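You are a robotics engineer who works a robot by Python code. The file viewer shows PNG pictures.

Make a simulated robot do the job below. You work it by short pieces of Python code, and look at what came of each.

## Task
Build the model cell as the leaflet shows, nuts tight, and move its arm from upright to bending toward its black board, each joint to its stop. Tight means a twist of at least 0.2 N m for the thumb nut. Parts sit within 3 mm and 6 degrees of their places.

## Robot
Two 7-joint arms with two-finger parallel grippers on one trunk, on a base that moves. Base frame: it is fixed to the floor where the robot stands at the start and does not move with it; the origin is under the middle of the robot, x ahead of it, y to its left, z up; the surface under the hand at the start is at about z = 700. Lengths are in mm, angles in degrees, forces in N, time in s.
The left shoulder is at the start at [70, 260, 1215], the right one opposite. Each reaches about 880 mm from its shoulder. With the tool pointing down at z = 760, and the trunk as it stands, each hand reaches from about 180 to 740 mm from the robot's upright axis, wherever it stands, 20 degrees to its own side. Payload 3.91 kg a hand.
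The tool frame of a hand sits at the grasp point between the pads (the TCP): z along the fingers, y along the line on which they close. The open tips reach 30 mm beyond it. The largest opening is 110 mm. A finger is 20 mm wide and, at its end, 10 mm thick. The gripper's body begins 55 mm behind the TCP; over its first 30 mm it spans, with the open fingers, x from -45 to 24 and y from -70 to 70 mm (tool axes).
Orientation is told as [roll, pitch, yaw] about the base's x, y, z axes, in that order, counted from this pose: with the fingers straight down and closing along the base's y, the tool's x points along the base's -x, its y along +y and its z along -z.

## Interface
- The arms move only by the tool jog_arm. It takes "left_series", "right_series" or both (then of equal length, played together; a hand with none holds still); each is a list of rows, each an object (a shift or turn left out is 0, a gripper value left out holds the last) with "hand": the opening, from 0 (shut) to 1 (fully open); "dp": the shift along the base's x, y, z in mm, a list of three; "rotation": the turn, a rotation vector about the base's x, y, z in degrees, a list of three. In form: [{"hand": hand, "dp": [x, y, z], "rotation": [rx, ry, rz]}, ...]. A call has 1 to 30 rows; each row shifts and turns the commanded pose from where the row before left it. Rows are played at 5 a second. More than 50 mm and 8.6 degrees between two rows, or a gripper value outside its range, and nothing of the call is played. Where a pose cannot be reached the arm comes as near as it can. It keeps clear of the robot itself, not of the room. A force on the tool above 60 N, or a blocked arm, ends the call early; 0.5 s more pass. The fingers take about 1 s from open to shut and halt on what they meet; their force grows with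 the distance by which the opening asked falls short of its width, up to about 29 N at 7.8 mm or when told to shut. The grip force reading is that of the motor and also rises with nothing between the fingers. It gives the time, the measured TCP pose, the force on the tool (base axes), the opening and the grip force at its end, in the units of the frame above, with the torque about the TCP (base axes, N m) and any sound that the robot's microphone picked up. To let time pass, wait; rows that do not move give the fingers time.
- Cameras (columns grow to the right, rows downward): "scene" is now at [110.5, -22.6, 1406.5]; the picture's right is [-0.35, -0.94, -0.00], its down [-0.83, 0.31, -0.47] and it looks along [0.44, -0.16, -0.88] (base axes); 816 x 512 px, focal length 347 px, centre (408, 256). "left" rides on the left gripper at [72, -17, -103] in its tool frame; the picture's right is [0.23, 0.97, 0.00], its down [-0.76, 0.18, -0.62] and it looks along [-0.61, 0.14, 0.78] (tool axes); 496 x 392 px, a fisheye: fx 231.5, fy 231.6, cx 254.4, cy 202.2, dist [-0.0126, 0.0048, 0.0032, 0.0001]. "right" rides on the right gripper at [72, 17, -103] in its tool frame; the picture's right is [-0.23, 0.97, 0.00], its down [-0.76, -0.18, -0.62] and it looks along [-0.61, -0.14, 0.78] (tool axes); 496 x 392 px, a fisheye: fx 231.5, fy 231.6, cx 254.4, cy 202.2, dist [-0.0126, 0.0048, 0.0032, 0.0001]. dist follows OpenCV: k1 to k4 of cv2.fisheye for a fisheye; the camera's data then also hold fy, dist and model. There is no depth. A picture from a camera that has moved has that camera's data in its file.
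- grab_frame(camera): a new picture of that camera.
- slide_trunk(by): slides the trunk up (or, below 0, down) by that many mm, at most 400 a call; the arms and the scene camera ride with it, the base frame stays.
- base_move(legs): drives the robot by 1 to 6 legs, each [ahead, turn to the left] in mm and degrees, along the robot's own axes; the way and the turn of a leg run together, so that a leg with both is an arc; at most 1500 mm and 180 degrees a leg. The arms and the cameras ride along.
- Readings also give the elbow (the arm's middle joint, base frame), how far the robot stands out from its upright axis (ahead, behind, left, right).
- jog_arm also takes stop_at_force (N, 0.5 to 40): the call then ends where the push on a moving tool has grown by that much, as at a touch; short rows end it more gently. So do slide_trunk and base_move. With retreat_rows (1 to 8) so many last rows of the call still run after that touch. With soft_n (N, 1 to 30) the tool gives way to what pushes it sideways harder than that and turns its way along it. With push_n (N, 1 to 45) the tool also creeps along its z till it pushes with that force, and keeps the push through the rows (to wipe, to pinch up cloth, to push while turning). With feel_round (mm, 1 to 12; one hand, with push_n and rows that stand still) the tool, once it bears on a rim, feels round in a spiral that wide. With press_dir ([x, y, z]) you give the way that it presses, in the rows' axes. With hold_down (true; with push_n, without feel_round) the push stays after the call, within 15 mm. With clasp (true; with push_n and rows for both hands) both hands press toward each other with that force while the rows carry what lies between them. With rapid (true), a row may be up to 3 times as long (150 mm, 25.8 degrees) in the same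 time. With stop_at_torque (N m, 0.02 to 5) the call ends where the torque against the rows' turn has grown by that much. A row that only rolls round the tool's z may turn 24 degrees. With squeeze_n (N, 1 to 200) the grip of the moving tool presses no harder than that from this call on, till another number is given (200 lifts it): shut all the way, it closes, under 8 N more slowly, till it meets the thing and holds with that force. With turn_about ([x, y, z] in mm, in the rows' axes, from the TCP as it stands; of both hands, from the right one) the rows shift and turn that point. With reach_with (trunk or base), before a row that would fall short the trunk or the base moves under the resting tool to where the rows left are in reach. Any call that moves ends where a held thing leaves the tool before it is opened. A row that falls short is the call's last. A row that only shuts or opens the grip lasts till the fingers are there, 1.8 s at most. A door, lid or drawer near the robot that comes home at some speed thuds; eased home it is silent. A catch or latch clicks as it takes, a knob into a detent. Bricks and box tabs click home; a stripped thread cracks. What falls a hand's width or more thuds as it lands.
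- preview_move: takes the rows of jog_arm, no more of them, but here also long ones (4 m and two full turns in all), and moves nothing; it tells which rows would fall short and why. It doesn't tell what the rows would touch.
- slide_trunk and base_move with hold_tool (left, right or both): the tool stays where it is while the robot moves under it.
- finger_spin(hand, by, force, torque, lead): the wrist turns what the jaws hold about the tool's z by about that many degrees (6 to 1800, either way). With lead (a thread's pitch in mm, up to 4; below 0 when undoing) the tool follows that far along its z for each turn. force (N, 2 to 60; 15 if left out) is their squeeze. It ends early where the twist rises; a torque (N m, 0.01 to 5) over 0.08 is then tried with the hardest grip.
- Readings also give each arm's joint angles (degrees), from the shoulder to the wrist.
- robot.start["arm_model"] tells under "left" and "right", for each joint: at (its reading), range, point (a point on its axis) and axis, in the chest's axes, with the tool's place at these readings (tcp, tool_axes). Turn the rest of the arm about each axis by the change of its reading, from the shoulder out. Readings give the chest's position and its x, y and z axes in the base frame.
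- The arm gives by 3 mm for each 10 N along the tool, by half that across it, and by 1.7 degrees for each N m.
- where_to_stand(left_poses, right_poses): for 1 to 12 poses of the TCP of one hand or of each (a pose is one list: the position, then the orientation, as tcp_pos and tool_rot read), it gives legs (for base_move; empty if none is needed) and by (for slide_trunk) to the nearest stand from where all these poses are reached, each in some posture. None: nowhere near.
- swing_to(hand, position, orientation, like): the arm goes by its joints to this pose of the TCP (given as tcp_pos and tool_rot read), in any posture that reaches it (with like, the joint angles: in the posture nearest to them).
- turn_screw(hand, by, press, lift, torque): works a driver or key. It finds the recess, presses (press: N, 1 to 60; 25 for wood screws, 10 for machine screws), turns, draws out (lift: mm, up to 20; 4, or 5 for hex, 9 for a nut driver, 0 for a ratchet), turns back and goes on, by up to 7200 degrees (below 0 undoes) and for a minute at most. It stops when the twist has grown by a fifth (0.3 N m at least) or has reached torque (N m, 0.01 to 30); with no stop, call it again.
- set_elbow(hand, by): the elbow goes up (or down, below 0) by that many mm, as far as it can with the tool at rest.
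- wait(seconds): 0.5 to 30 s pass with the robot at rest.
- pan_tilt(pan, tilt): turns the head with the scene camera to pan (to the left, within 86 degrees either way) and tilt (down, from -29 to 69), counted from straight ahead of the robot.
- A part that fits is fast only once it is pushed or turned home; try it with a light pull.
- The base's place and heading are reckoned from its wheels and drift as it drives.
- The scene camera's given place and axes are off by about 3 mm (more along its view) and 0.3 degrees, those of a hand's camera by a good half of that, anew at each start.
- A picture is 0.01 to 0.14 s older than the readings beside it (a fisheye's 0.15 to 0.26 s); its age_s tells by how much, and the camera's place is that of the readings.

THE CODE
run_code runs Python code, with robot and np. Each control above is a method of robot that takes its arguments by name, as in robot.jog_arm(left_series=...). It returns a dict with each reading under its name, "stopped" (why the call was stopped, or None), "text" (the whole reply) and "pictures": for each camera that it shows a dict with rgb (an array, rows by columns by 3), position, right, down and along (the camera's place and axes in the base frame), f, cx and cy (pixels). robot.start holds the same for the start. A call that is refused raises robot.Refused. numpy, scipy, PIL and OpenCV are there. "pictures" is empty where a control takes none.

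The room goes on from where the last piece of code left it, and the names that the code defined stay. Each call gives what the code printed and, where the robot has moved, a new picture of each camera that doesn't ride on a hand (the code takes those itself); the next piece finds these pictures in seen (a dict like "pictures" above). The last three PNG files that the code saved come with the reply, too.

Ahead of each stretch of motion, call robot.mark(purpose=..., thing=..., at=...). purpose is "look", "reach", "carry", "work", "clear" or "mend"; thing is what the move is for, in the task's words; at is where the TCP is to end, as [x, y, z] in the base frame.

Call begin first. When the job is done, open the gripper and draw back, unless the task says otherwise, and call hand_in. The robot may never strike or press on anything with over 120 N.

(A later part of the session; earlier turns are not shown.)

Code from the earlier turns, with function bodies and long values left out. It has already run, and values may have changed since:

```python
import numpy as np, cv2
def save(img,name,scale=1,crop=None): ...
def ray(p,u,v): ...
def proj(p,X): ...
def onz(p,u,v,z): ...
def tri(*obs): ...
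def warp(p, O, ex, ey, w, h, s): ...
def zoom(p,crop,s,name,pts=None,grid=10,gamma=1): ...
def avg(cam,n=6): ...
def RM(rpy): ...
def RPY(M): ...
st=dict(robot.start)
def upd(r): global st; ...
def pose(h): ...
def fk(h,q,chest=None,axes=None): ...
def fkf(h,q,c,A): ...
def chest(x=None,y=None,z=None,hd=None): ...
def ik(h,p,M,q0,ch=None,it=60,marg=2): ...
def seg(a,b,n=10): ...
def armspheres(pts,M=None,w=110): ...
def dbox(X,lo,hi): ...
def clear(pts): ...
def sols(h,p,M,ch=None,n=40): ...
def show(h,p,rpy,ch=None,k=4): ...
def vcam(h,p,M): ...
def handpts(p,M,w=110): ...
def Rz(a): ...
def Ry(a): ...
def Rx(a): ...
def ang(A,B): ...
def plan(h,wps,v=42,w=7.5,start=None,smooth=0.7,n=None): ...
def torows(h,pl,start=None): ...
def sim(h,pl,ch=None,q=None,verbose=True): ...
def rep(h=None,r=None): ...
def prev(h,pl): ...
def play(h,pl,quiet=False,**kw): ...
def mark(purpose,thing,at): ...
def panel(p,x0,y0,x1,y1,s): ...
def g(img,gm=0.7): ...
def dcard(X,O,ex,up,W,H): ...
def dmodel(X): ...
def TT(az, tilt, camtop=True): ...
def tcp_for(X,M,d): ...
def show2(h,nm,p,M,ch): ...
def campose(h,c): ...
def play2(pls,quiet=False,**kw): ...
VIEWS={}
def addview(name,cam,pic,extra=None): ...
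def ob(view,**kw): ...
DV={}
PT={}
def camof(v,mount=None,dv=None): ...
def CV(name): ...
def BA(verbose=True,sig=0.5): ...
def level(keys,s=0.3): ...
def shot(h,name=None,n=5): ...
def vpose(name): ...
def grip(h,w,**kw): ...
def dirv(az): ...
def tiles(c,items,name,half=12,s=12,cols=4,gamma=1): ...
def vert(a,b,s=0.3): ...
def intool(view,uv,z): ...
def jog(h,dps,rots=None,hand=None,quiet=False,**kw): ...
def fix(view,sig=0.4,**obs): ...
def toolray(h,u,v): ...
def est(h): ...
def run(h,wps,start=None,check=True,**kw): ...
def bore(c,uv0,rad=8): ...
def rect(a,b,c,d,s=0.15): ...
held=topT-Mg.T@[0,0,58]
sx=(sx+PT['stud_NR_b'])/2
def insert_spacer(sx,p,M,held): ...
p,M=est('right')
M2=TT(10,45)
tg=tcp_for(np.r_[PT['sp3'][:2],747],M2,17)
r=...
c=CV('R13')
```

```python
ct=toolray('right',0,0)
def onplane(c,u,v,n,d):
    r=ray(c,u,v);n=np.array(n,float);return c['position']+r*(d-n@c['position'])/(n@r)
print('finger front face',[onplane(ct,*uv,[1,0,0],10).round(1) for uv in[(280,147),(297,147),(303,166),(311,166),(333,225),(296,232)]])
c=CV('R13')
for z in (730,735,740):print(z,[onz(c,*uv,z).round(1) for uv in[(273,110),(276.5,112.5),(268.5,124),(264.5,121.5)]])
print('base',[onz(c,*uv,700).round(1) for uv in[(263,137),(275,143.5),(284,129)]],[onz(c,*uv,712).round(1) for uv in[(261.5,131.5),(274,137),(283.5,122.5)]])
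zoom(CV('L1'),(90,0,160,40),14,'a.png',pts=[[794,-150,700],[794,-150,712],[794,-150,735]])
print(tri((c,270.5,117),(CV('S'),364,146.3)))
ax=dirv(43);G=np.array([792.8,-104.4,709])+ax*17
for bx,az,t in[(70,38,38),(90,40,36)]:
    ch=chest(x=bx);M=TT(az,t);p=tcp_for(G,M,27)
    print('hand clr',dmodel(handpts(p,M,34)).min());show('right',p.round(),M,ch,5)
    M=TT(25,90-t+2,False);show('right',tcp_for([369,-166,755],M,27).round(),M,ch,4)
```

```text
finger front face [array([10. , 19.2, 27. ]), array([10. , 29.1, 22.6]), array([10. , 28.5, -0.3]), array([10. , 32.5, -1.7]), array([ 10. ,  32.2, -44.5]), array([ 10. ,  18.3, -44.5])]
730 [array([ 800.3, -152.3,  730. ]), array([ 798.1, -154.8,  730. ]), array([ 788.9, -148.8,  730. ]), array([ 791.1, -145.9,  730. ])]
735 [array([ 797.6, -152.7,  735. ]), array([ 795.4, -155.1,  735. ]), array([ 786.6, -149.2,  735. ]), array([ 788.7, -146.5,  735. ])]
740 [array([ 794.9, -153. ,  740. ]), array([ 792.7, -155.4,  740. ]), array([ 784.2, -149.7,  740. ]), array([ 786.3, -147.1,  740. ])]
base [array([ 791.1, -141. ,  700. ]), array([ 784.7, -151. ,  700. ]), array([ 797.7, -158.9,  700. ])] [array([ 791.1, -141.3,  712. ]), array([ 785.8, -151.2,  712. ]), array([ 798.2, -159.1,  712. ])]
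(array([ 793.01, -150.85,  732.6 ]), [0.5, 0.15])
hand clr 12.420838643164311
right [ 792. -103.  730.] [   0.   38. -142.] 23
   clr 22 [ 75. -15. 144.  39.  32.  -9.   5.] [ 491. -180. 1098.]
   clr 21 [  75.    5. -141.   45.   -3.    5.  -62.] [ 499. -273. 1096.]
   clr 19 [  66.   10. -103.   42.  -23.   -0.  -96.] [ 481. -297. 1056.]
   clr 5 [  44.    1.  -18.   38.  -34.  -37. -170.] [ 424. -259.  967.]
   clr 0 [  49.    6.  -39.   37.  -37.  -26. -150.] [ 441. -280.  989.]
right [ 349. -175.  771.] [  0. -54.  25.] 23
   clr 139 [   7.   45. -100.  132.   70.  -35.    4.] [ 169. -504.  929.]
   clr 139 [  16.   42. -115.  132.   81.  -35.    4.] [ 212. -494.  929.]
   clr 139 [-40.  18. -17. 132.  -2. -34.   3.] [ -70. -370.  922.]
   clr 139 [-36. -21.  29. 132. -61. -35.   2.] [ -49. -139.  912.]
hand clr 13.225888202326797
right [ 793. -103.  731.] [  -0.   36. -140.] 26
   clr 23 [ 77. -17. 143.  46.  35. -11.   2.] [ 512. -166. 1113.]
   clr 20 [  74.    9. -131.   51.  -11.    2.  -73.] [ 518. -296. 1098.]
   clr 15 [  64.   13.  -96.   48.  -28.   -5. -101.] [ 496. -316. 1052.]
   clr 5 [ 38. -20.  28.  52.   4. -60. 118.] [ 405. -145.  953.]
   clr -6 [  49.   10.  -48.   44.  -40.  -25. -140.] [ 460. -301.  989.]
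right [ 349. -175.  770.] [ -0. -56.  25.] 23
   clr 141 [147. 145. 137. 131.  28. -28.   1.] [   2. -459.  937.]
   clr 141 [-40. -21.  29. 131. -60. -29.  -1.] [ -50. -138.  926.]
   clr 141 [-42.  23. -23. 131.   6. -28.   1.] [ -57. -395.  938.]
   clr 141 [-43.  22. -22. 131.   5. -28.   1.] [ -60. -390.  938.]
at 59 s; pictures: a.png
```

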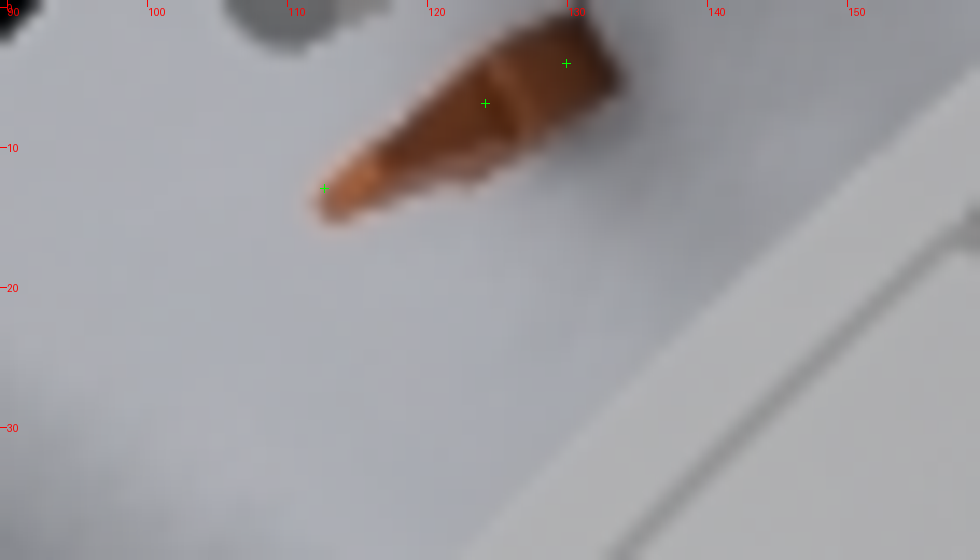

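```python
Mp=TT(34,38);tgp=tcp_for(G,Mp,28)
mark('mend','spacer',tgp)
r=upd(robot.base_move(legs=[[80,0]],hold_tool='both'));rep(None,r);print(st['robot x, y, heading'])
hov=tgp-Mp[:,2]*32+[0,0,12]
r=run('right',[([742,-138,772],TT(16,43),None,15),(hov,Mp,34,15)],w=5)
if r:
    c=shot('right','R14');print(hov,vpose('R14')[0])
    zoom(c,(0,0,496,300),2.6,'a.png',pts=[G,[792.8,-104.4,709],[836.2,-63.9,711],[793,-150.8,732.6]],grid=20)
    zoom(c,(200,90,360,240),6,'b.png',pts=[G,[792.8,-104.4,709],[836.2,-63.9,711],[793,-150.8,732.6]])
```

```text
left t 61.4 tcp [544.1, 214.3, 879.4] rot [-0.3, -0.1, 86.8] F [-0.1, 0.6, 0.2] T [0.0, -0.03, 0.03] w 109.8 0.0 
   q [98.6, 28.3, -120.5, 113.7, -62.9, -3.6, -100.6] elb [497.4, 413.6, 1256.9] clr 200 chest [81.1, 0.7, 1217.8]
right t 61.4 tcp [737.6, -143.1, 757.7] rot [0.1, 45.1, -170.2] F [0.9, -0.4, -0.1] T [-0.03, 0.0, -0.02] w 36.1 0.1 
   q [51.4, 25.6, -81.3, 80.0, -16.6, -47.5, -91.2] elb [433.1, -397.4, 1000.0] clr 53 chest [81.1, 0.7, 1217.8]
[82.4, 3.3, 0.1]
sim 7 rows; arm clr 28 hand clr 8 err 0.0 [  60.   20.  -81.   63.  -34.  -20. -103.] [ 471. -360. 1041.]
right t 63.2 tcp [774.1, -113.6, 768.5] rot [0.0, 38.1, -146.1] F [0.4, 0.4, -0.2] T [0.01, 0.01, 0.02] w 33.9 0.2 
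   q [60.2, 20.1, -81.3, 63.1, -33.4, -20.5, -102.4] elb [473.2, -361.4, 1040.9] clr 28 chest [81.5, 0.6, 1217.8]
   right joints allow a turn about the tool's z of : [260.0, -110.0]
[ 774.61 -113.46  768.28] [ 773.83 -113.81  768.25]
at 63 s; pictures: scene, a.png, b.png
```

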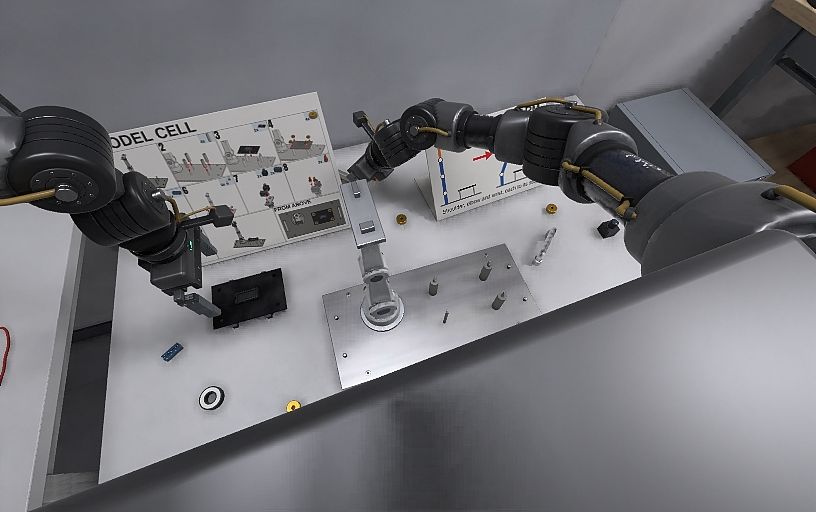

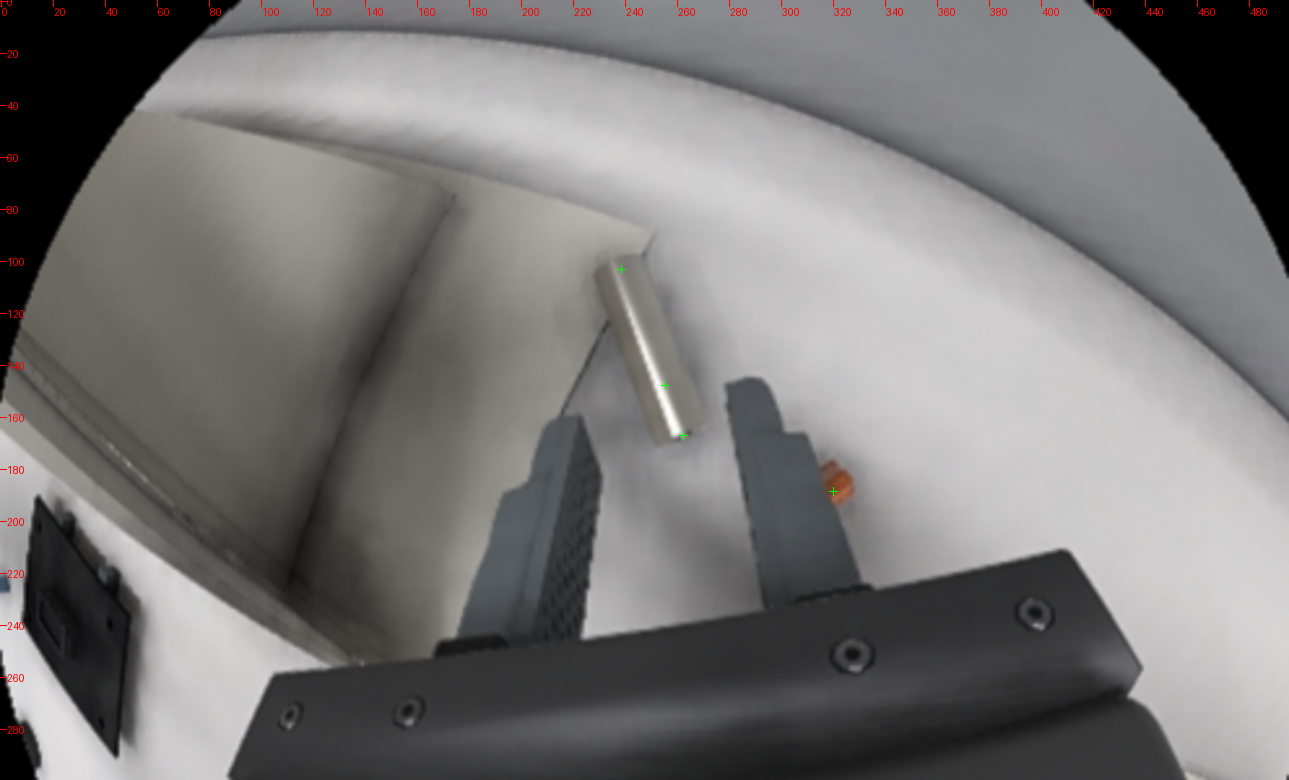

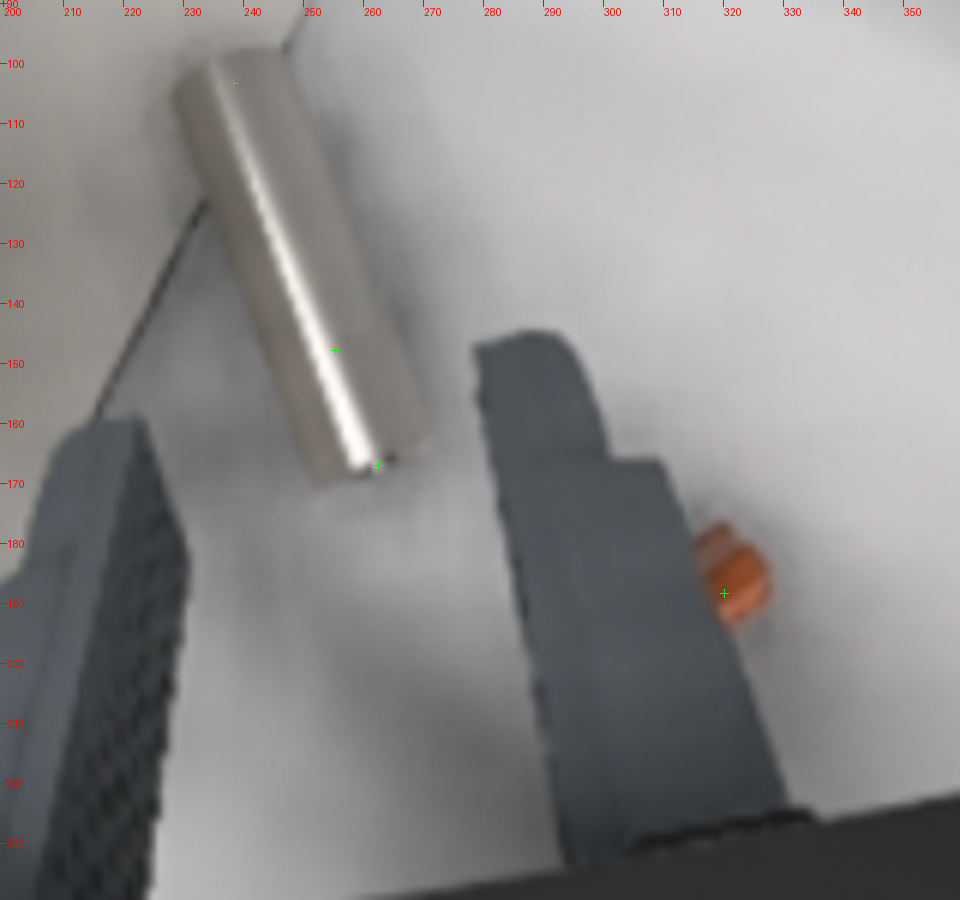

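```python
c=CV('R14');print('foot edge',onz(c,233,124,702),onz(c,215,160,702),'spacer',onz(c,261.8,167,709),onz(c,237.5,101,711))
r=run('right',[(tgp+[-4,-3,14],Mp,None,8),(tgp,Mp,None,4)],stop_at_force=4,smooth=0.4)
c=shot('right','R15');print(tgp,vpose('R15')[0])
zoom(c,(190,70,360,240),6,'b.png',pts=[G,[792.8,-104.4,709],[836.2,-63.9,711],[793,-150.8,732.6]])
```

```text
foot edge [819.14 -64.2  702.  ] [783.67 -62.36 702.  ] spacer [ 792.59 -103.83  709.  ] [838.01 -62.22 711.  ]
sim 9 rows; arm clr 17 hand clr 1 err 0.0 [  59.   13.  -83.   49.  -29.  -14. -107.] [ 474. -318. 1028.]
right t 65.7 tcp [790.6, -100.8, 729.5] rot [0.0, 38.1, -146.1] F [0.3, 0.4, 0.7] T [0.0, 0.01, -0.01] w 33.9 0.0 
   q [59.0, 13.0, -83.3, 48.1, -28.9, -13.7, -107.2] elb [476.7, -314.6, 1030.7] clr 18 chest [81.5, 0.6, 1217.8]
   right joints allow a turn about the tool's z of : [250.0, -110.0]
[ 790.94 -102.45  731.06] [ 790.94 -101.32  729.71]
at 66 s; pictures: scene, b.png
```

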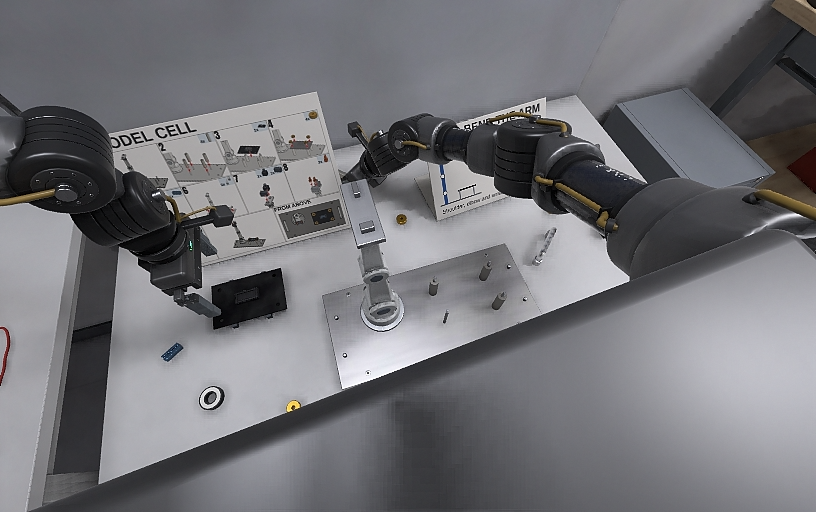

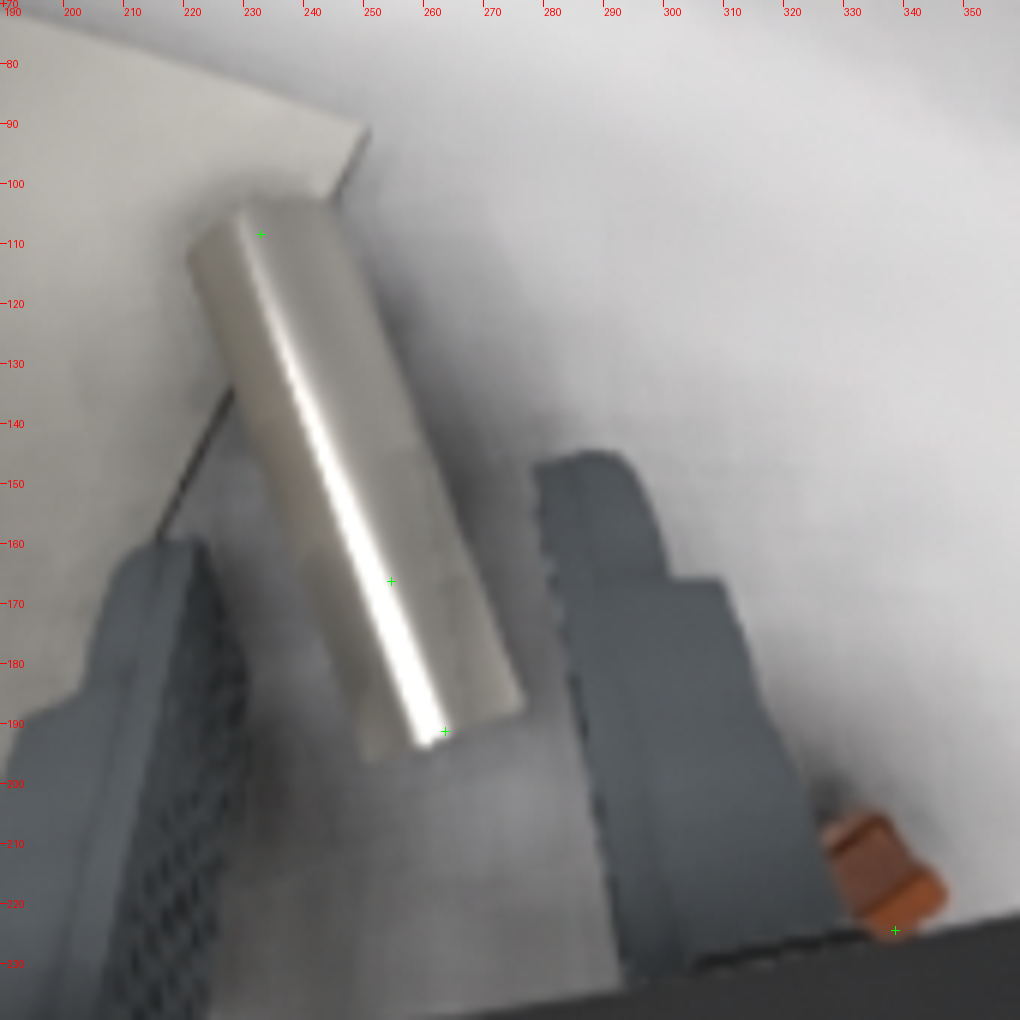

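```python
grip('right',0)
c=shot('right','R16')
zoom(c,(210,85,310,215),8,'b.png')
```

```text
right t 66.4 tcp [790.7, -100.8, 729.4] rot [0.0, 38.1, -146.1] F [0.5, 0.4, 0.0] T [-0.04, -0.02, 0.0] w 15.9 28.8 
   q [59.0, 13.0, -83.3, 48.0, -28.9, -13.7, -107.2] elb [476.7, -314.6, 1030.7] clr 18 chest [81.5, 0.8, 1217.8]
   left_mean force : [0.14, 0.23, 0.05]
   right_mean force : [0.06, -0.1, 0.22]
   right joints allow a turn about the tool's z of : [250.0, -110.0]
at 66 s; pictures: scene, b.png
```

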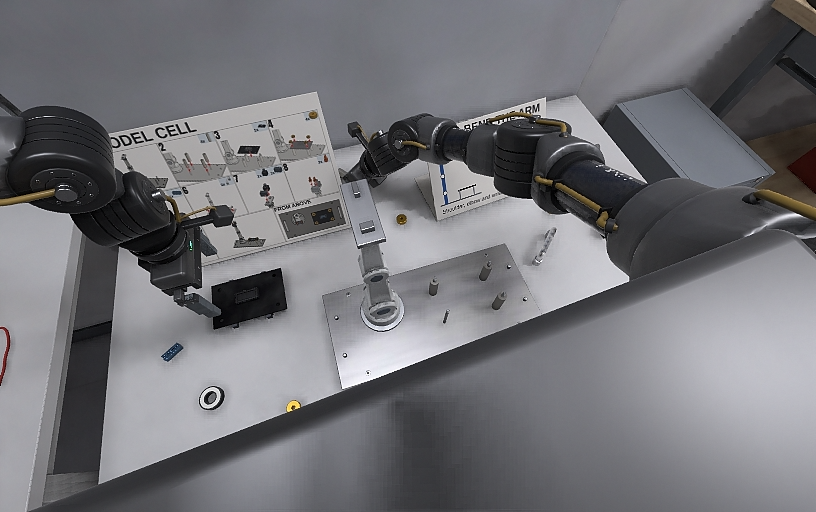

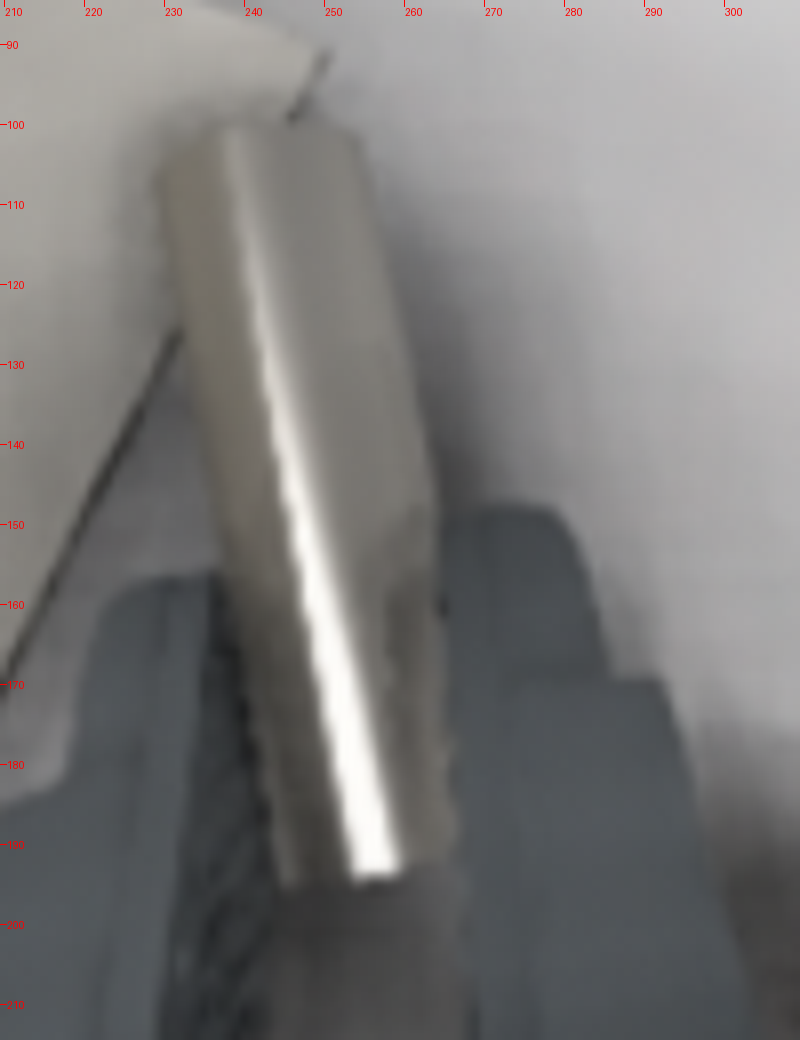

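```python
pg,Mg=vpose('R16');c=CV('R16')
nearT=Mg.T@(onz(c,257,192.5,709)-pg);farT=Mg.T@(onz(c,241.7,103.5,712)-pg);print(nearT,farT,np.linalg.norm(farT-nearT))
axT=farT-nearT;axT[1]=0;axT/=np.linalg.norm(axT);tl=np.degrees(np.arctan2(axT[0],axT[2]));print(tl)
held=farT.copy()
M1=TT(20,tl,False);print(M1@axT)
t1=np.r_[PT['stud_NL_b'][:2],797]-M1@held
Ma=TT(25,48)
wps=[(pg+[-10,-7,45],Mg,None,15),([715,-140,815],TT(25,42),None,25),([600,-200,865],Ma,None,30),([480,-270,880],Ma@Rz(45)),([385,-280,880],TT(22,52)@Rz(125)),(t1+[-10,-35,22],M1),(t1,M1,None,15)]
pl=plan('right',wps,start=(pg,Mg));q=np.array(st['right_joint angles'])
for p_,M_,_ in pl:
    q,e,pts=ik('right',p_,M_,q);print(p_.round(),q.round(),'e%.0f'%e,'%.0f %.0f'%(clear(pts),dmodel(handpts(p_,M_,20)).min()),'low %.0f'%min(handpts(p_,M_,20)[:,2].min(),(p_+M_@held)[2]))
prev('right',pl)
```

```text
[-12.71  -0.7   16.15] [36.53  0.72 50.8 ] 60.22779728023513
54.86578532985282
[ 0.  0. -1.]
[ 790. -102.  734.] [  59.   14.  -83.   50.  -29.  -14. -107.] e0 19 6 low 704
[ 788. -104.  745.] [  60.   15.  -83.   53.  -31.  -16. -105.] e0 22 9 low 715
[ 784. -106.  759.] [  60.   17.  -82.   58.  -32.  -18. -104.] e0 27 10 low 729
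[ 778. -110.  772.] [  61.   20.  -81.   63.  -34.  -21. -102.] e0 32 3 low 743
[ 763. -117.  785.] [ 60.  23. -80.  71. -34. -26. -98.] e0 42 21 low 756
[ 745. -126.  797.] [ 59.  27. -79.  79. -34. -31. -95.] e0 45 14 low 767
[ 724. -136.  809.] [ 58.  30. -79.  87. -34. -36. -91.] e0 47 13 low 780
[ 702. -147.  820.] [ 56.  34. -78.  95. -34. -41. -89.] e0 52 12 low 791
[ 679. -159.  831.] [ 55.  38. -78. 101. -33. -43. -88.] e0 63 21 low 802
[ 654. -172.  841.] [ 54.  42. -78. 108. -32. -46. -87.] e0 81 35 low 813
[ 631. -184.  852.] [ 53.  46. -78. 114. -30. -48. -88.] e0 102 58 low 824
[ 607. -197.  861.] [ 51.  50. -78. 120. -27. -50. -88.] e0 120 59 low 833
[ 585. -209.  866.] [ 49.  53. -77. 124. -25. -51. -84.] e0 125 67 low 837
[ 566. -220.  869.] [ 46.  56. -77. 128. -23. -51. -80.] e0 132 79 low 839
[ 546. -232.  872.] [ 44.  60. -76. 131. -20. -52. -75.] e0 142 96 low 840
[ 527. -243.  874.] [ 41.  63. -76. 134. -16. -52. -71.] e0 153 107 low 841
[ 507. -254.  877.] [ 37.  66. -76. 137. -11. -52. -67.] e0 165 115 low 842
[ 488. -265.  879.] [ 34.  69. -75. 139.  -6. -51. -65.] e0 175 124 low 843
[ 476. -270.  880.] [ 30.  71. -75. 141.  -0. -51. -62.] e0 181 128 low 844
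[ 466. -271.  880.] [ 27.  72. -75. 142.   5. -50. -60.] e0 183 131 low 844
[ 458. -272.  880.] [ 10.  70. -56. 142.   0. -49. -55.] e3 186 134 low 843
[ 449. -273.  880.] [  1.  69. -47. 142.   0. -48. -50.] e7 190 138 low 844
[ 440. -274.  880.] [ -7.  67. -39. 142.   0. -46. -46.] e12 193 143 low 844
[ 432. -275.  880.] [-14.  65. -33. 142.   0. -45. -42.] e15 197 150 low 845
[ 423. -276.  880.] [-20.  63. -28. 142.   0. -43. -38.] e19 201 157 low 845
[ 415. -277.  880.] [-25.  61. -23. 142.   0. -42. -33.] e23 205 165 low 843
[ 407. -278.  880.] [-30.  59. -19. 142.   0. -40. -29.] e26 209 175 low 839
[ 398. -279.  880.] [-34.  57. -16. 142.   0. -39. -24.] e30 213 174 low 836
[ 390. -279.  880.] [-37.  54. -13. 142.   0. -37. -20.] e33 217 172 low 833
[ 382. -274.  880.] [-42.  47.  -4. 142.  -7. -36. -14.] e39 225 167 low 830
[ 376. -266.  880.] [-43.  44.  -4. 142.  -7. -36. -10.] e42 221 159 low 828
[ 370. -257.  879.] [-44.  40.  -4. 142.  -7. -35.  -7.] e45 215 150 low 825
[ 364. -247.  879.] [-45.  35.  -4. 142.  -7. -35.  -4.] e48 209 141 low 823
[ 359. -238.  879.] [-46.  31.  -5. 142.  -7. -34.  -1.] e50 204 133 low 822
[ 353. -229.  879.] [-47.  27.  -5. 142.  -7. -34.   1.] e51 199 125 low 820
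[ 347. -219.  878.] [-49.  22.  -5. 142.  -7. -33.   4.] e53 194 118 low 819
[ 343. -210.  877.] [-49.  18.  -6. 142.  -7. -33.   6.] e52 188 110 low 818
[ 343. -198.  871.] [-49.  14.  -7. 142.  -7. -35.   4.] e47 176 100 low 812
[ 346. -187.  865.] [-48.  11.  -8. 142.  -7. -37.   1.] e39 163 89 low 805
[ 349. -177.  859.] [-47.   8.  -9. 142.  -7. -39.  -1.] e32 152 78 low 799
[ 350. -173.  856.] [-45.  10. -15. 142.   0. -39.  -4.] e28 143 73 low 797
preview: right hand would fall short: row 17, 18, 19, 20, 21, 22, 23, 24, 25, 26, 27, 28, 29, 30 (row 17: joint 4 at its end (1 is at the shoulder); short by 4.0 mm and 3.0 degrees; the last pose is in reach with the trunk moved by 50.0 mm; with reach_with the robot looks for a place from which the rows are in reach)
at 66 s; pictures: scene
```

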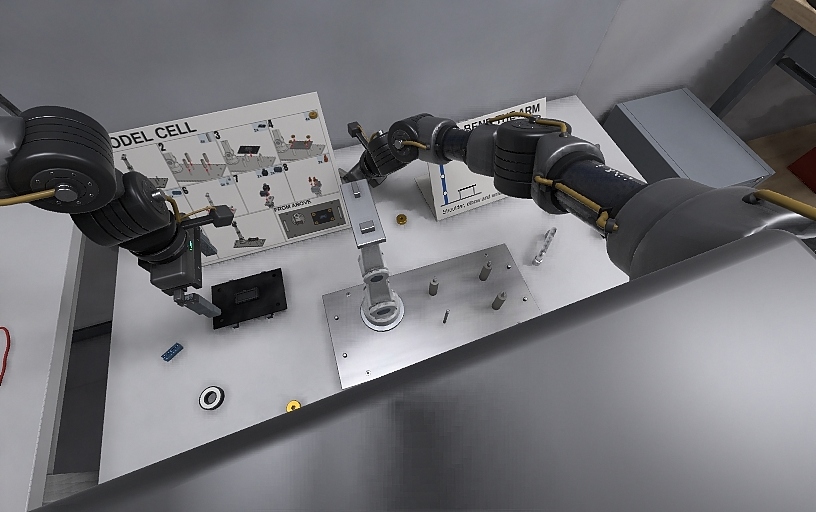

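```python
mark('carry','spacer',t1)
r=upd(robot.slide_trunk(by=100,hold_tool='left'));rep(None,r)
s=est('right')
wps=[([715,-140,842],TT(25,42),None,25),([600,-200,862],Ma@Rz(15),None,30),([500,-255,870],Ma@Rz(70)),([410,-255,872],TT(22,52)@Rz(140)),(t1+[-5,-25,16],M1),(t1,M1,None,15)]
pl=plan('right',wps,start=s);q=np.array(st['right_joint angles'])
for p_,M_,_ in pl[::2]:
    q,e,pts=ik('right',p_,M_,q);print(p_.round(),q.round(),'e%.0f'%e,'%.0f %.0f'%(clear(pts),dmodel(handpts(p_,M_,20)).min()),'low %.0f'%min(handpts(p_,M_,20)[:,2].min(),(p_+M_@held)[2]))
prev('right',pl)
```

```text
left t 68.5 tcp [544.7, 214.6, 879.3] rot [-0.2, -0.1, 86.7] F [0.2, 0.8, -0.5] T [-0.03, 0.01, 0.0] w 109.8 0.0 
   q [86.4, 25.6, -124.2, 103.0, -55.7, -11.0, -108.2] elb [501.8, 401.0, 1280.3] clr 200 chest [82.2, 0.7, 1319.6]
right t 68.5 tcp [791.2, -101.5, 831.8] rot [0.1, 38.0, -146.1] F [-0.1, -0.5, -1.2] T [-0.03, 0.03, 0.01] w 15.9 28.4 
   q [58.8, 12.9, -83.0, 47.9, -28.9, -13.7, -107.5] elb [472.0, -314.1, 1129.8] clr 40 chest [82.2, 0.7, 1319.6]
[ 784. -105.  832.] [  58.   15.  -83.   52.  -28.  -16. -106.] e0 48 8 low 802
[ 747. -124.  837.] [  54.   23.  -82.   69.  -25.  -27. -102.] e0 54 19 low 808
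[ 701. -147.  844.] [ 50.  31. -81.  84. -20. -36. -98.] e0 59 19 low 815
[ 650. -174.  853.] [ 44.  39. -81.  97. -12. -40. -96.] e0 88 45 low 823
[ 603. -199.  861.] [ 38.  46. -80. 107.  -3. -42. -95.] e0 121 59 low 830
[ 573. -215.  864.] [ 33.  50. -78. 112.   1. -43. -86.] e0 128 73 low 830
[ 546. -230.  866.] [ 28.  53. -77. 116.   4. -43. -75.] e0 140 90 low 830
[ 520. -244.  868.] [ 23.  56. -75. 119.   8. -42. -65.] e0 155 104 low 832
[ 496. -254.  870.] [ 19.  59. -74. 122.  13. -41. -54.] e0 165 119 low 834
[ 477. -255.  871.] [ 14.  59. -74. 124.  19. -40. -45.] e0 166 131 low 836
[ 459. -255.  871.] [ 10.  59. -73. 125.  25. -39. -36.] e0 168 146 low 832
[ 440. -255.  871.] [  5.  59. -73. 127.  30. -38. -27.] e0 171 148 low 826
[ 422. -255.  872.] [  1.  58. -72. 128.  36. -37. -19.] e0 175 143 low 821
[ 402. -248.  872.] [ -4.  56. -72. 130.  42. -36. -11.] e0 175 135 low 817
[ 379. -228.  872.] [ -9.  52. -72. 131.  49. -34.  -6.] e0 169 119 low 814
[ 357. -208.  872.] [-14.  47. -72. 132.  54. -31.  -1.] e0 167 104 low 813
[ 348. -186.  864.] [-15.  42. -73. 130.  56. -30.   2.] e0 157 87 low 805
[ 350. -173.  856.] [-15.  40. -73. 128.  56. -30.   1.] e0 147 73 low 797
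preview: every row is in reach
at 69 s; pictures: scene
```

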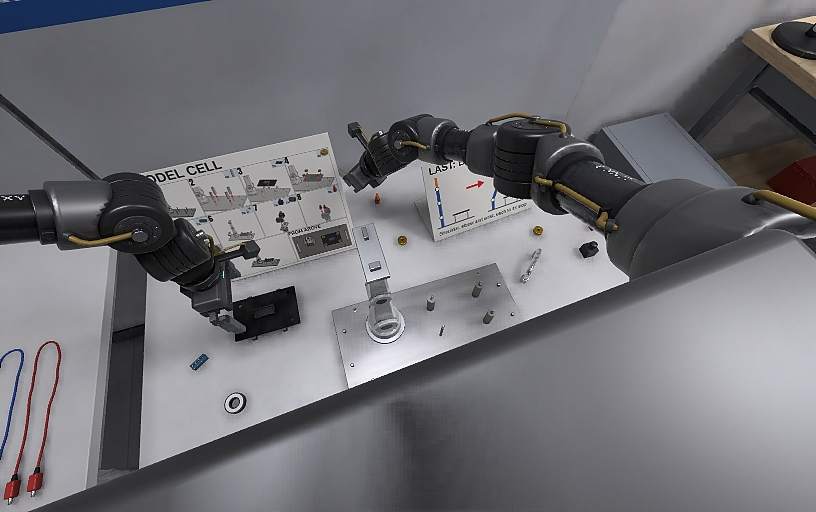

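```python
r=run('right',wps,start=s,check=False)
c=shot('right','R17');p,M=vpose('R17');print(t1,p,p+M@held)
zoom(c,(0,0,496,392),2.4,'a.png',pts=[PT[k] for k in PT]+[PT['stud_NL_b']+[0,0,75],p+M@held],grid=20)
sc=avg('scene');addview('S17','scene',sc)
zoom(CV('S17'),(400,270,500,360),11,'b.png',pts=[PT['stud_NL_b'],PT['stud_NL_b']+[0,0,75],p+M@held,p+M@nearT],gamma=0.7)
```

```text
right t 76.3 tcp [351.3, -172.7, 855.3] rot [0.1, -54.9, 19.8] F [-0.3, -0.3, 0.0] T [-0.03, -0.03, -0.03] w 15.9 29.5 
   q [-13.9, 39.7, -73.4, 128.2, 56.6, -30.7, 1.4] elb [82.8, -479.0, 1014.9] clr 145 chest [81.8, -0.4, 1318.0]
   right joints allow a turn about the tool's z of : [170.0, -170.0]
[ 349.86 -173.48  856.11] [ 351.12 -173.31  854.86] [ 370.22 -165.64  795.77]
at 76 s; pictures: scene, a.png, b.png
```

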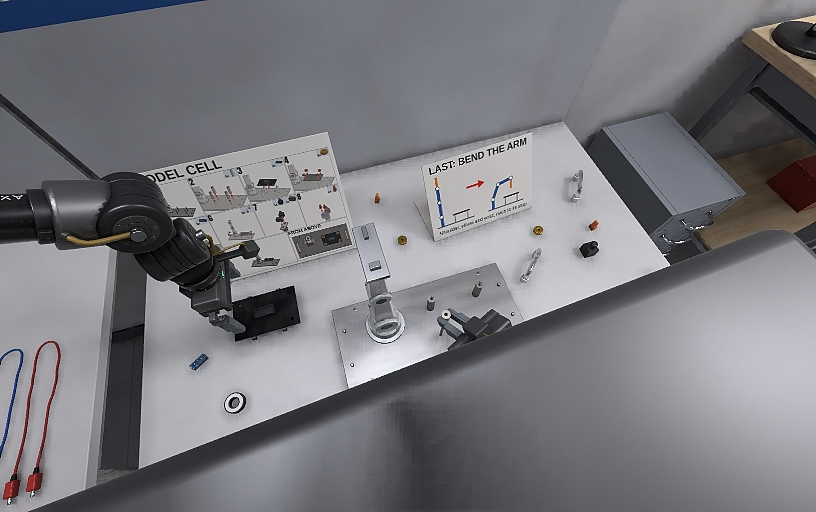

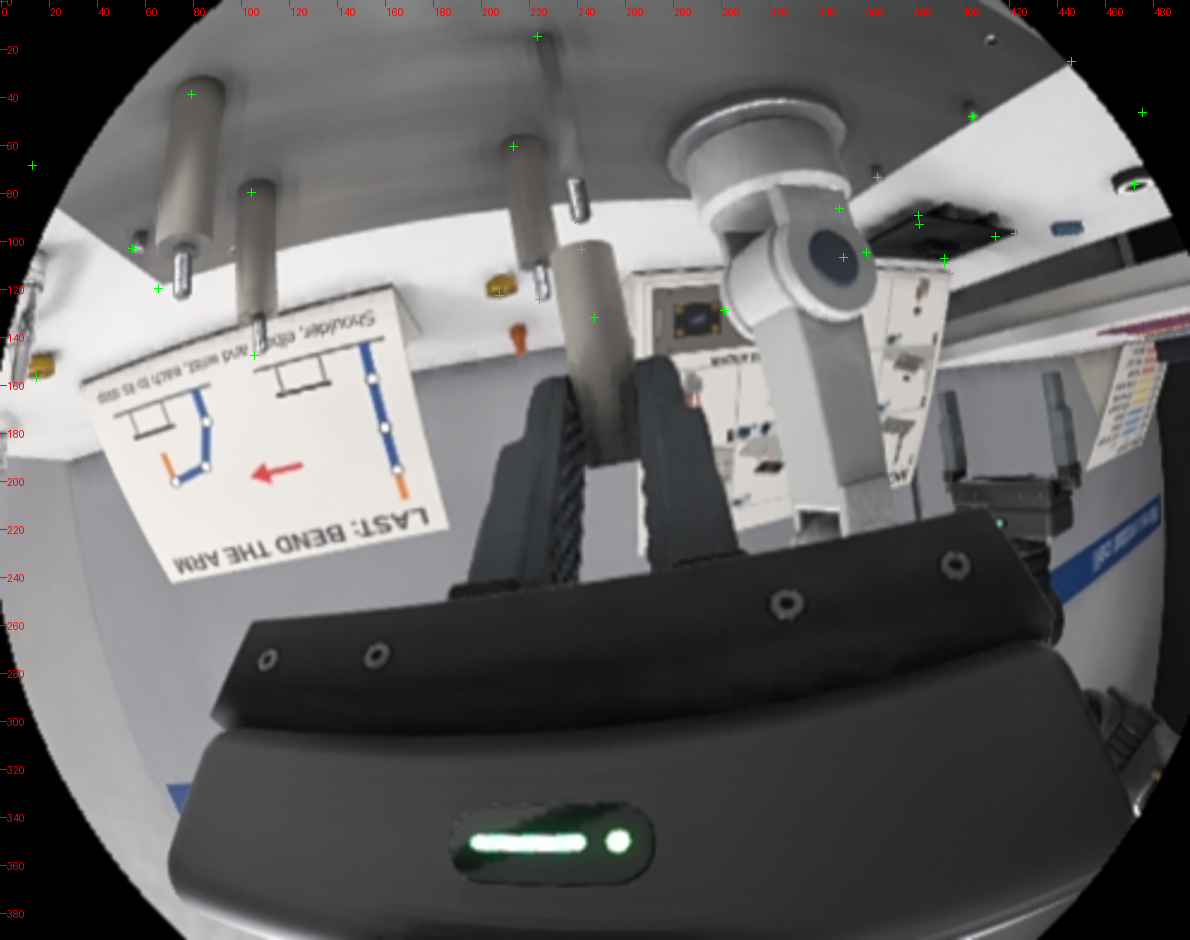

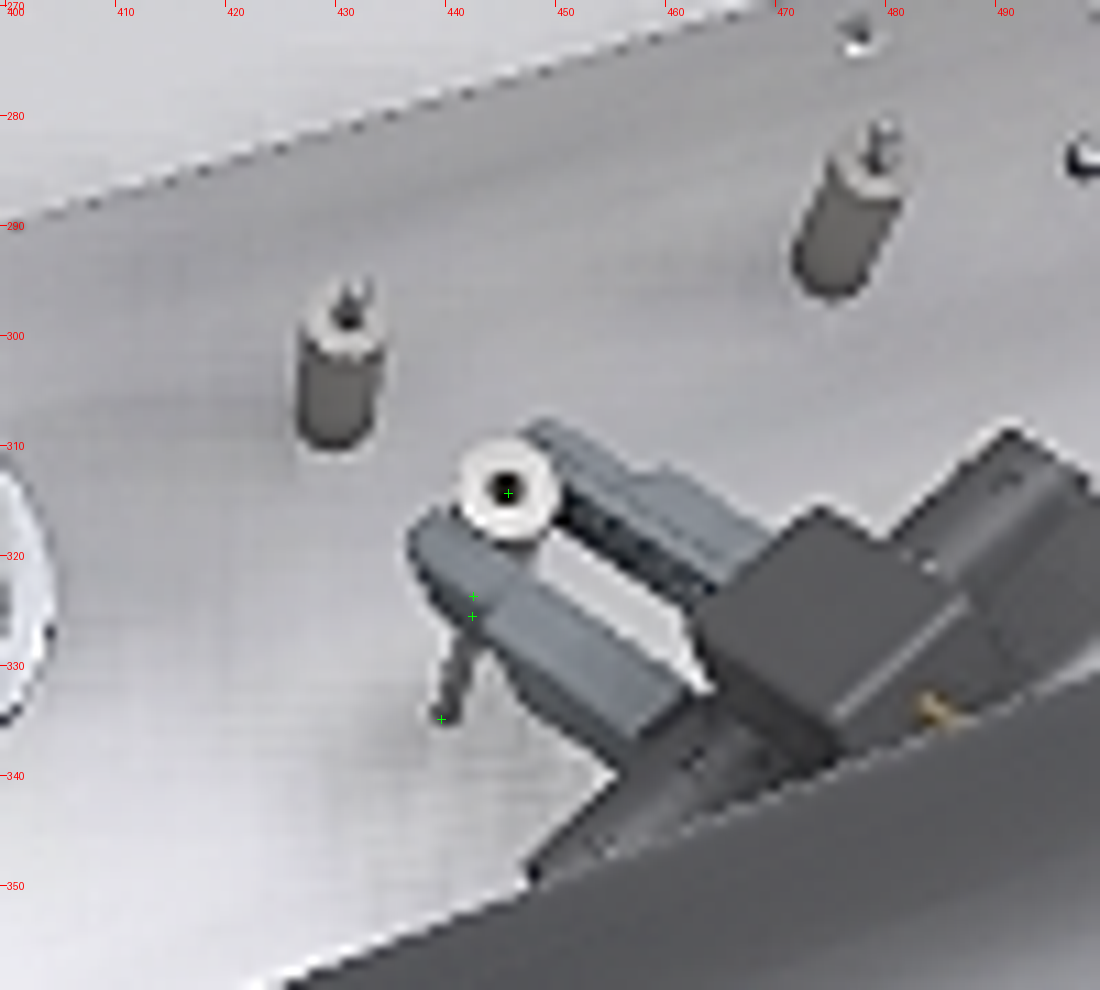

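```python
c=CV('R17')
zoom(c,(205,60,275,135),13,'a.png',pts=[PT['stud_NL_b']+[0,0,75],p+M@held,PT['stud_FL_t']]+[p+M@held+9*dirv(a) for a in range(0,360,30)])
tiles(c,[('NRt',PT['stud_NR_b']+[0,0,75]),('FRt',PT['stud_FR_t']),('NLb',PT['stud_NL_b']),('plateFR',PT['plateFR']),('plateNL',PT['plateNL']),('pinLN',PT['pinLN']),('nut2',PT['nut2']),('pinRF',PT['pinRF'])],'b.png')
```

```text
at 76 s; pictures: a.png, b.png
```

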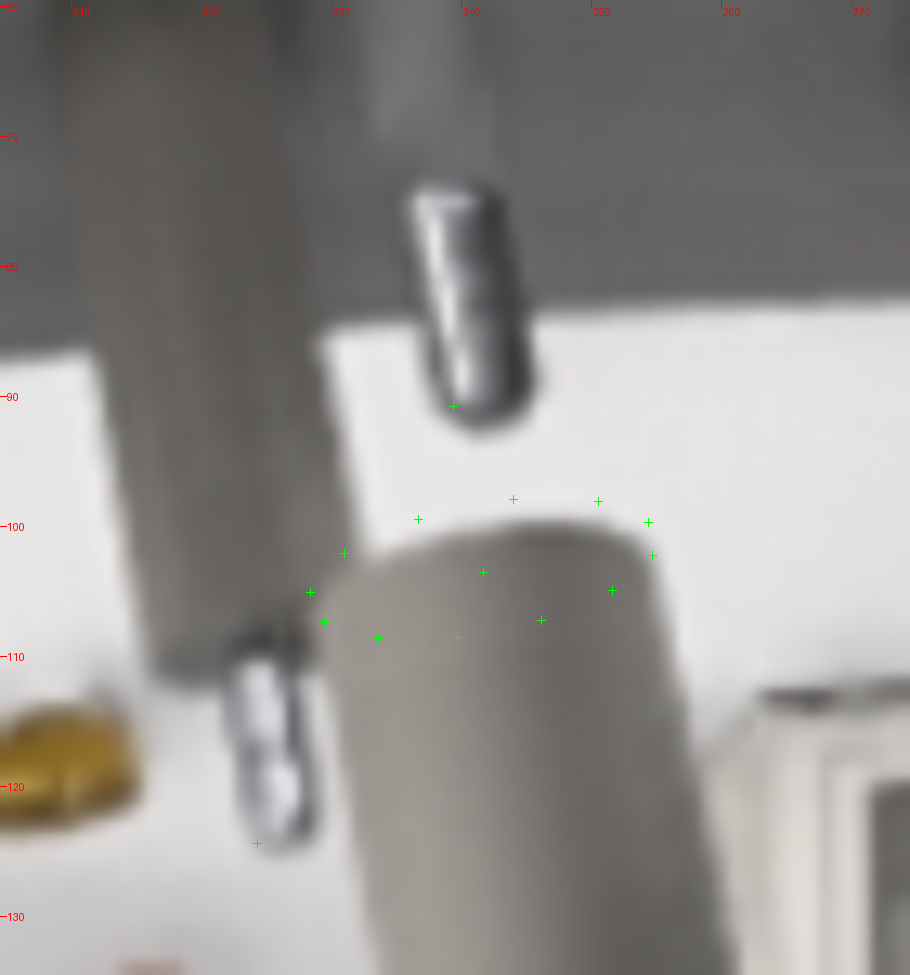

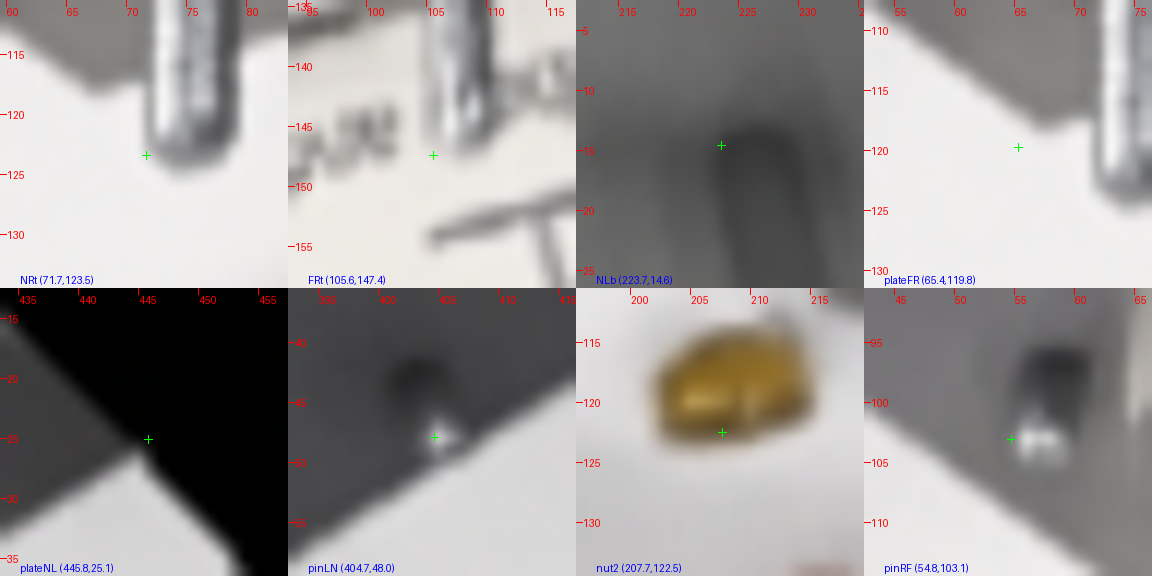

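```python
PT['stud_NL_t']=np.r_[PT['stud_NL_b'][:2],786.8];PT['stud_NR_t']=np.r_[PT['stud_NR_b'][:2],786.8]
VIEWS['R17']['sig']=[2.5]*3+[.2]*3
p,M=fix('R17',stud_NL_t=(241.7,90.8),stud_FL_t=(226,124),stud_NR_t=(75.5,123),stud_FR_t=(107.8,146),stud_NL_b=(226.8,15.5),plateFR=(67.5,118.3),pinRF=(57.2,103.5),pinLN=(405.3,48),nut2=(208.8,121.5))
far2=Mg.T@(onz(CV('R16'),242,105,712)-pg);print(far2,held);held=far2
print('foot',p+M@held,'stud',PT['stud_NL_t'])
f=insert_spacer(PT['stud_NL_t'],p,M,held)
```

```text
fix R17 [-1.76 -2.    0.52 -0.03 -0.18 -0.11] res [ 0.2  0.2  0.3 -0.2 -0.1 -0.   0.5  0.4 -0.8 -0.4 -0.1  0.6 -0.  -1.2 -0.2  0.3  0.1  0.3]
[35.62  0.73 50.09] [36.53  0.72 50.8 ]
foot [ 368.59 -167.72  797.5 ] stud [ 368.9  -165.78  786.8 ]
right t 78.2 tcp [351.0, -171.8, 847.0] rot [0.1, -55.0, 19.8] F [0.8, 0.2, 1.0] T [-0.01, -0.01, 0.0] w 15.8 28.8 
   q [-13.7, 39.4, -73.4, 126.4, 55.7, -29.9, 3.0] elb [87.5, -478.8, 1011.4] clr 144 chest [81.7, -0.6, 1317.9]
STOPPED stopped in row 3 (right hand): the force on the tool changed by as much as was asked; the commanded pose now lies on the row's line, as far along as the tool got
   right joints allow a turn about the tool's z of : [170.0, -170.0]
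   stopped in row 3 (right hand) : the force on the tool changed by as much as was asked; the commanded pose now lies on the row's line, as far along as the tool got
foot [ 370.33 -164.55  788.87]
at 78 s; pictures: scene
```

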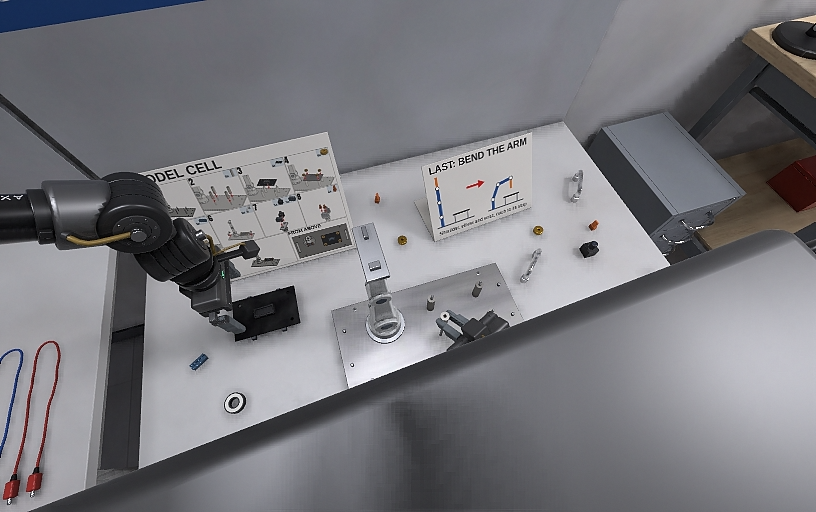

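```python
c=shot('right','R18');DV['R18']=DV['R17'];c=CV('R18');p,M=vpose('R18')
zoom(c,(205,70,275,200),8,'a.png',pts=[PT['stud_NL_t'],p+M@held,p+M@nearT,PT['stud_FL_t']]+[p+M@held+9*dirv(a) for a in range(0,360,30)])
sc=avg('scene');addview('S18','scene',sc)
zoom(CV('S18'),(420,295,470,345),18,'b.png',pts=[PT['stud_NL_b'],PT['stud_NL_b']+[0,0,135],PT['stud_FL_t']],gamma=0.7)
```

```text
at 78 s; pictures: a.png, b.png
```

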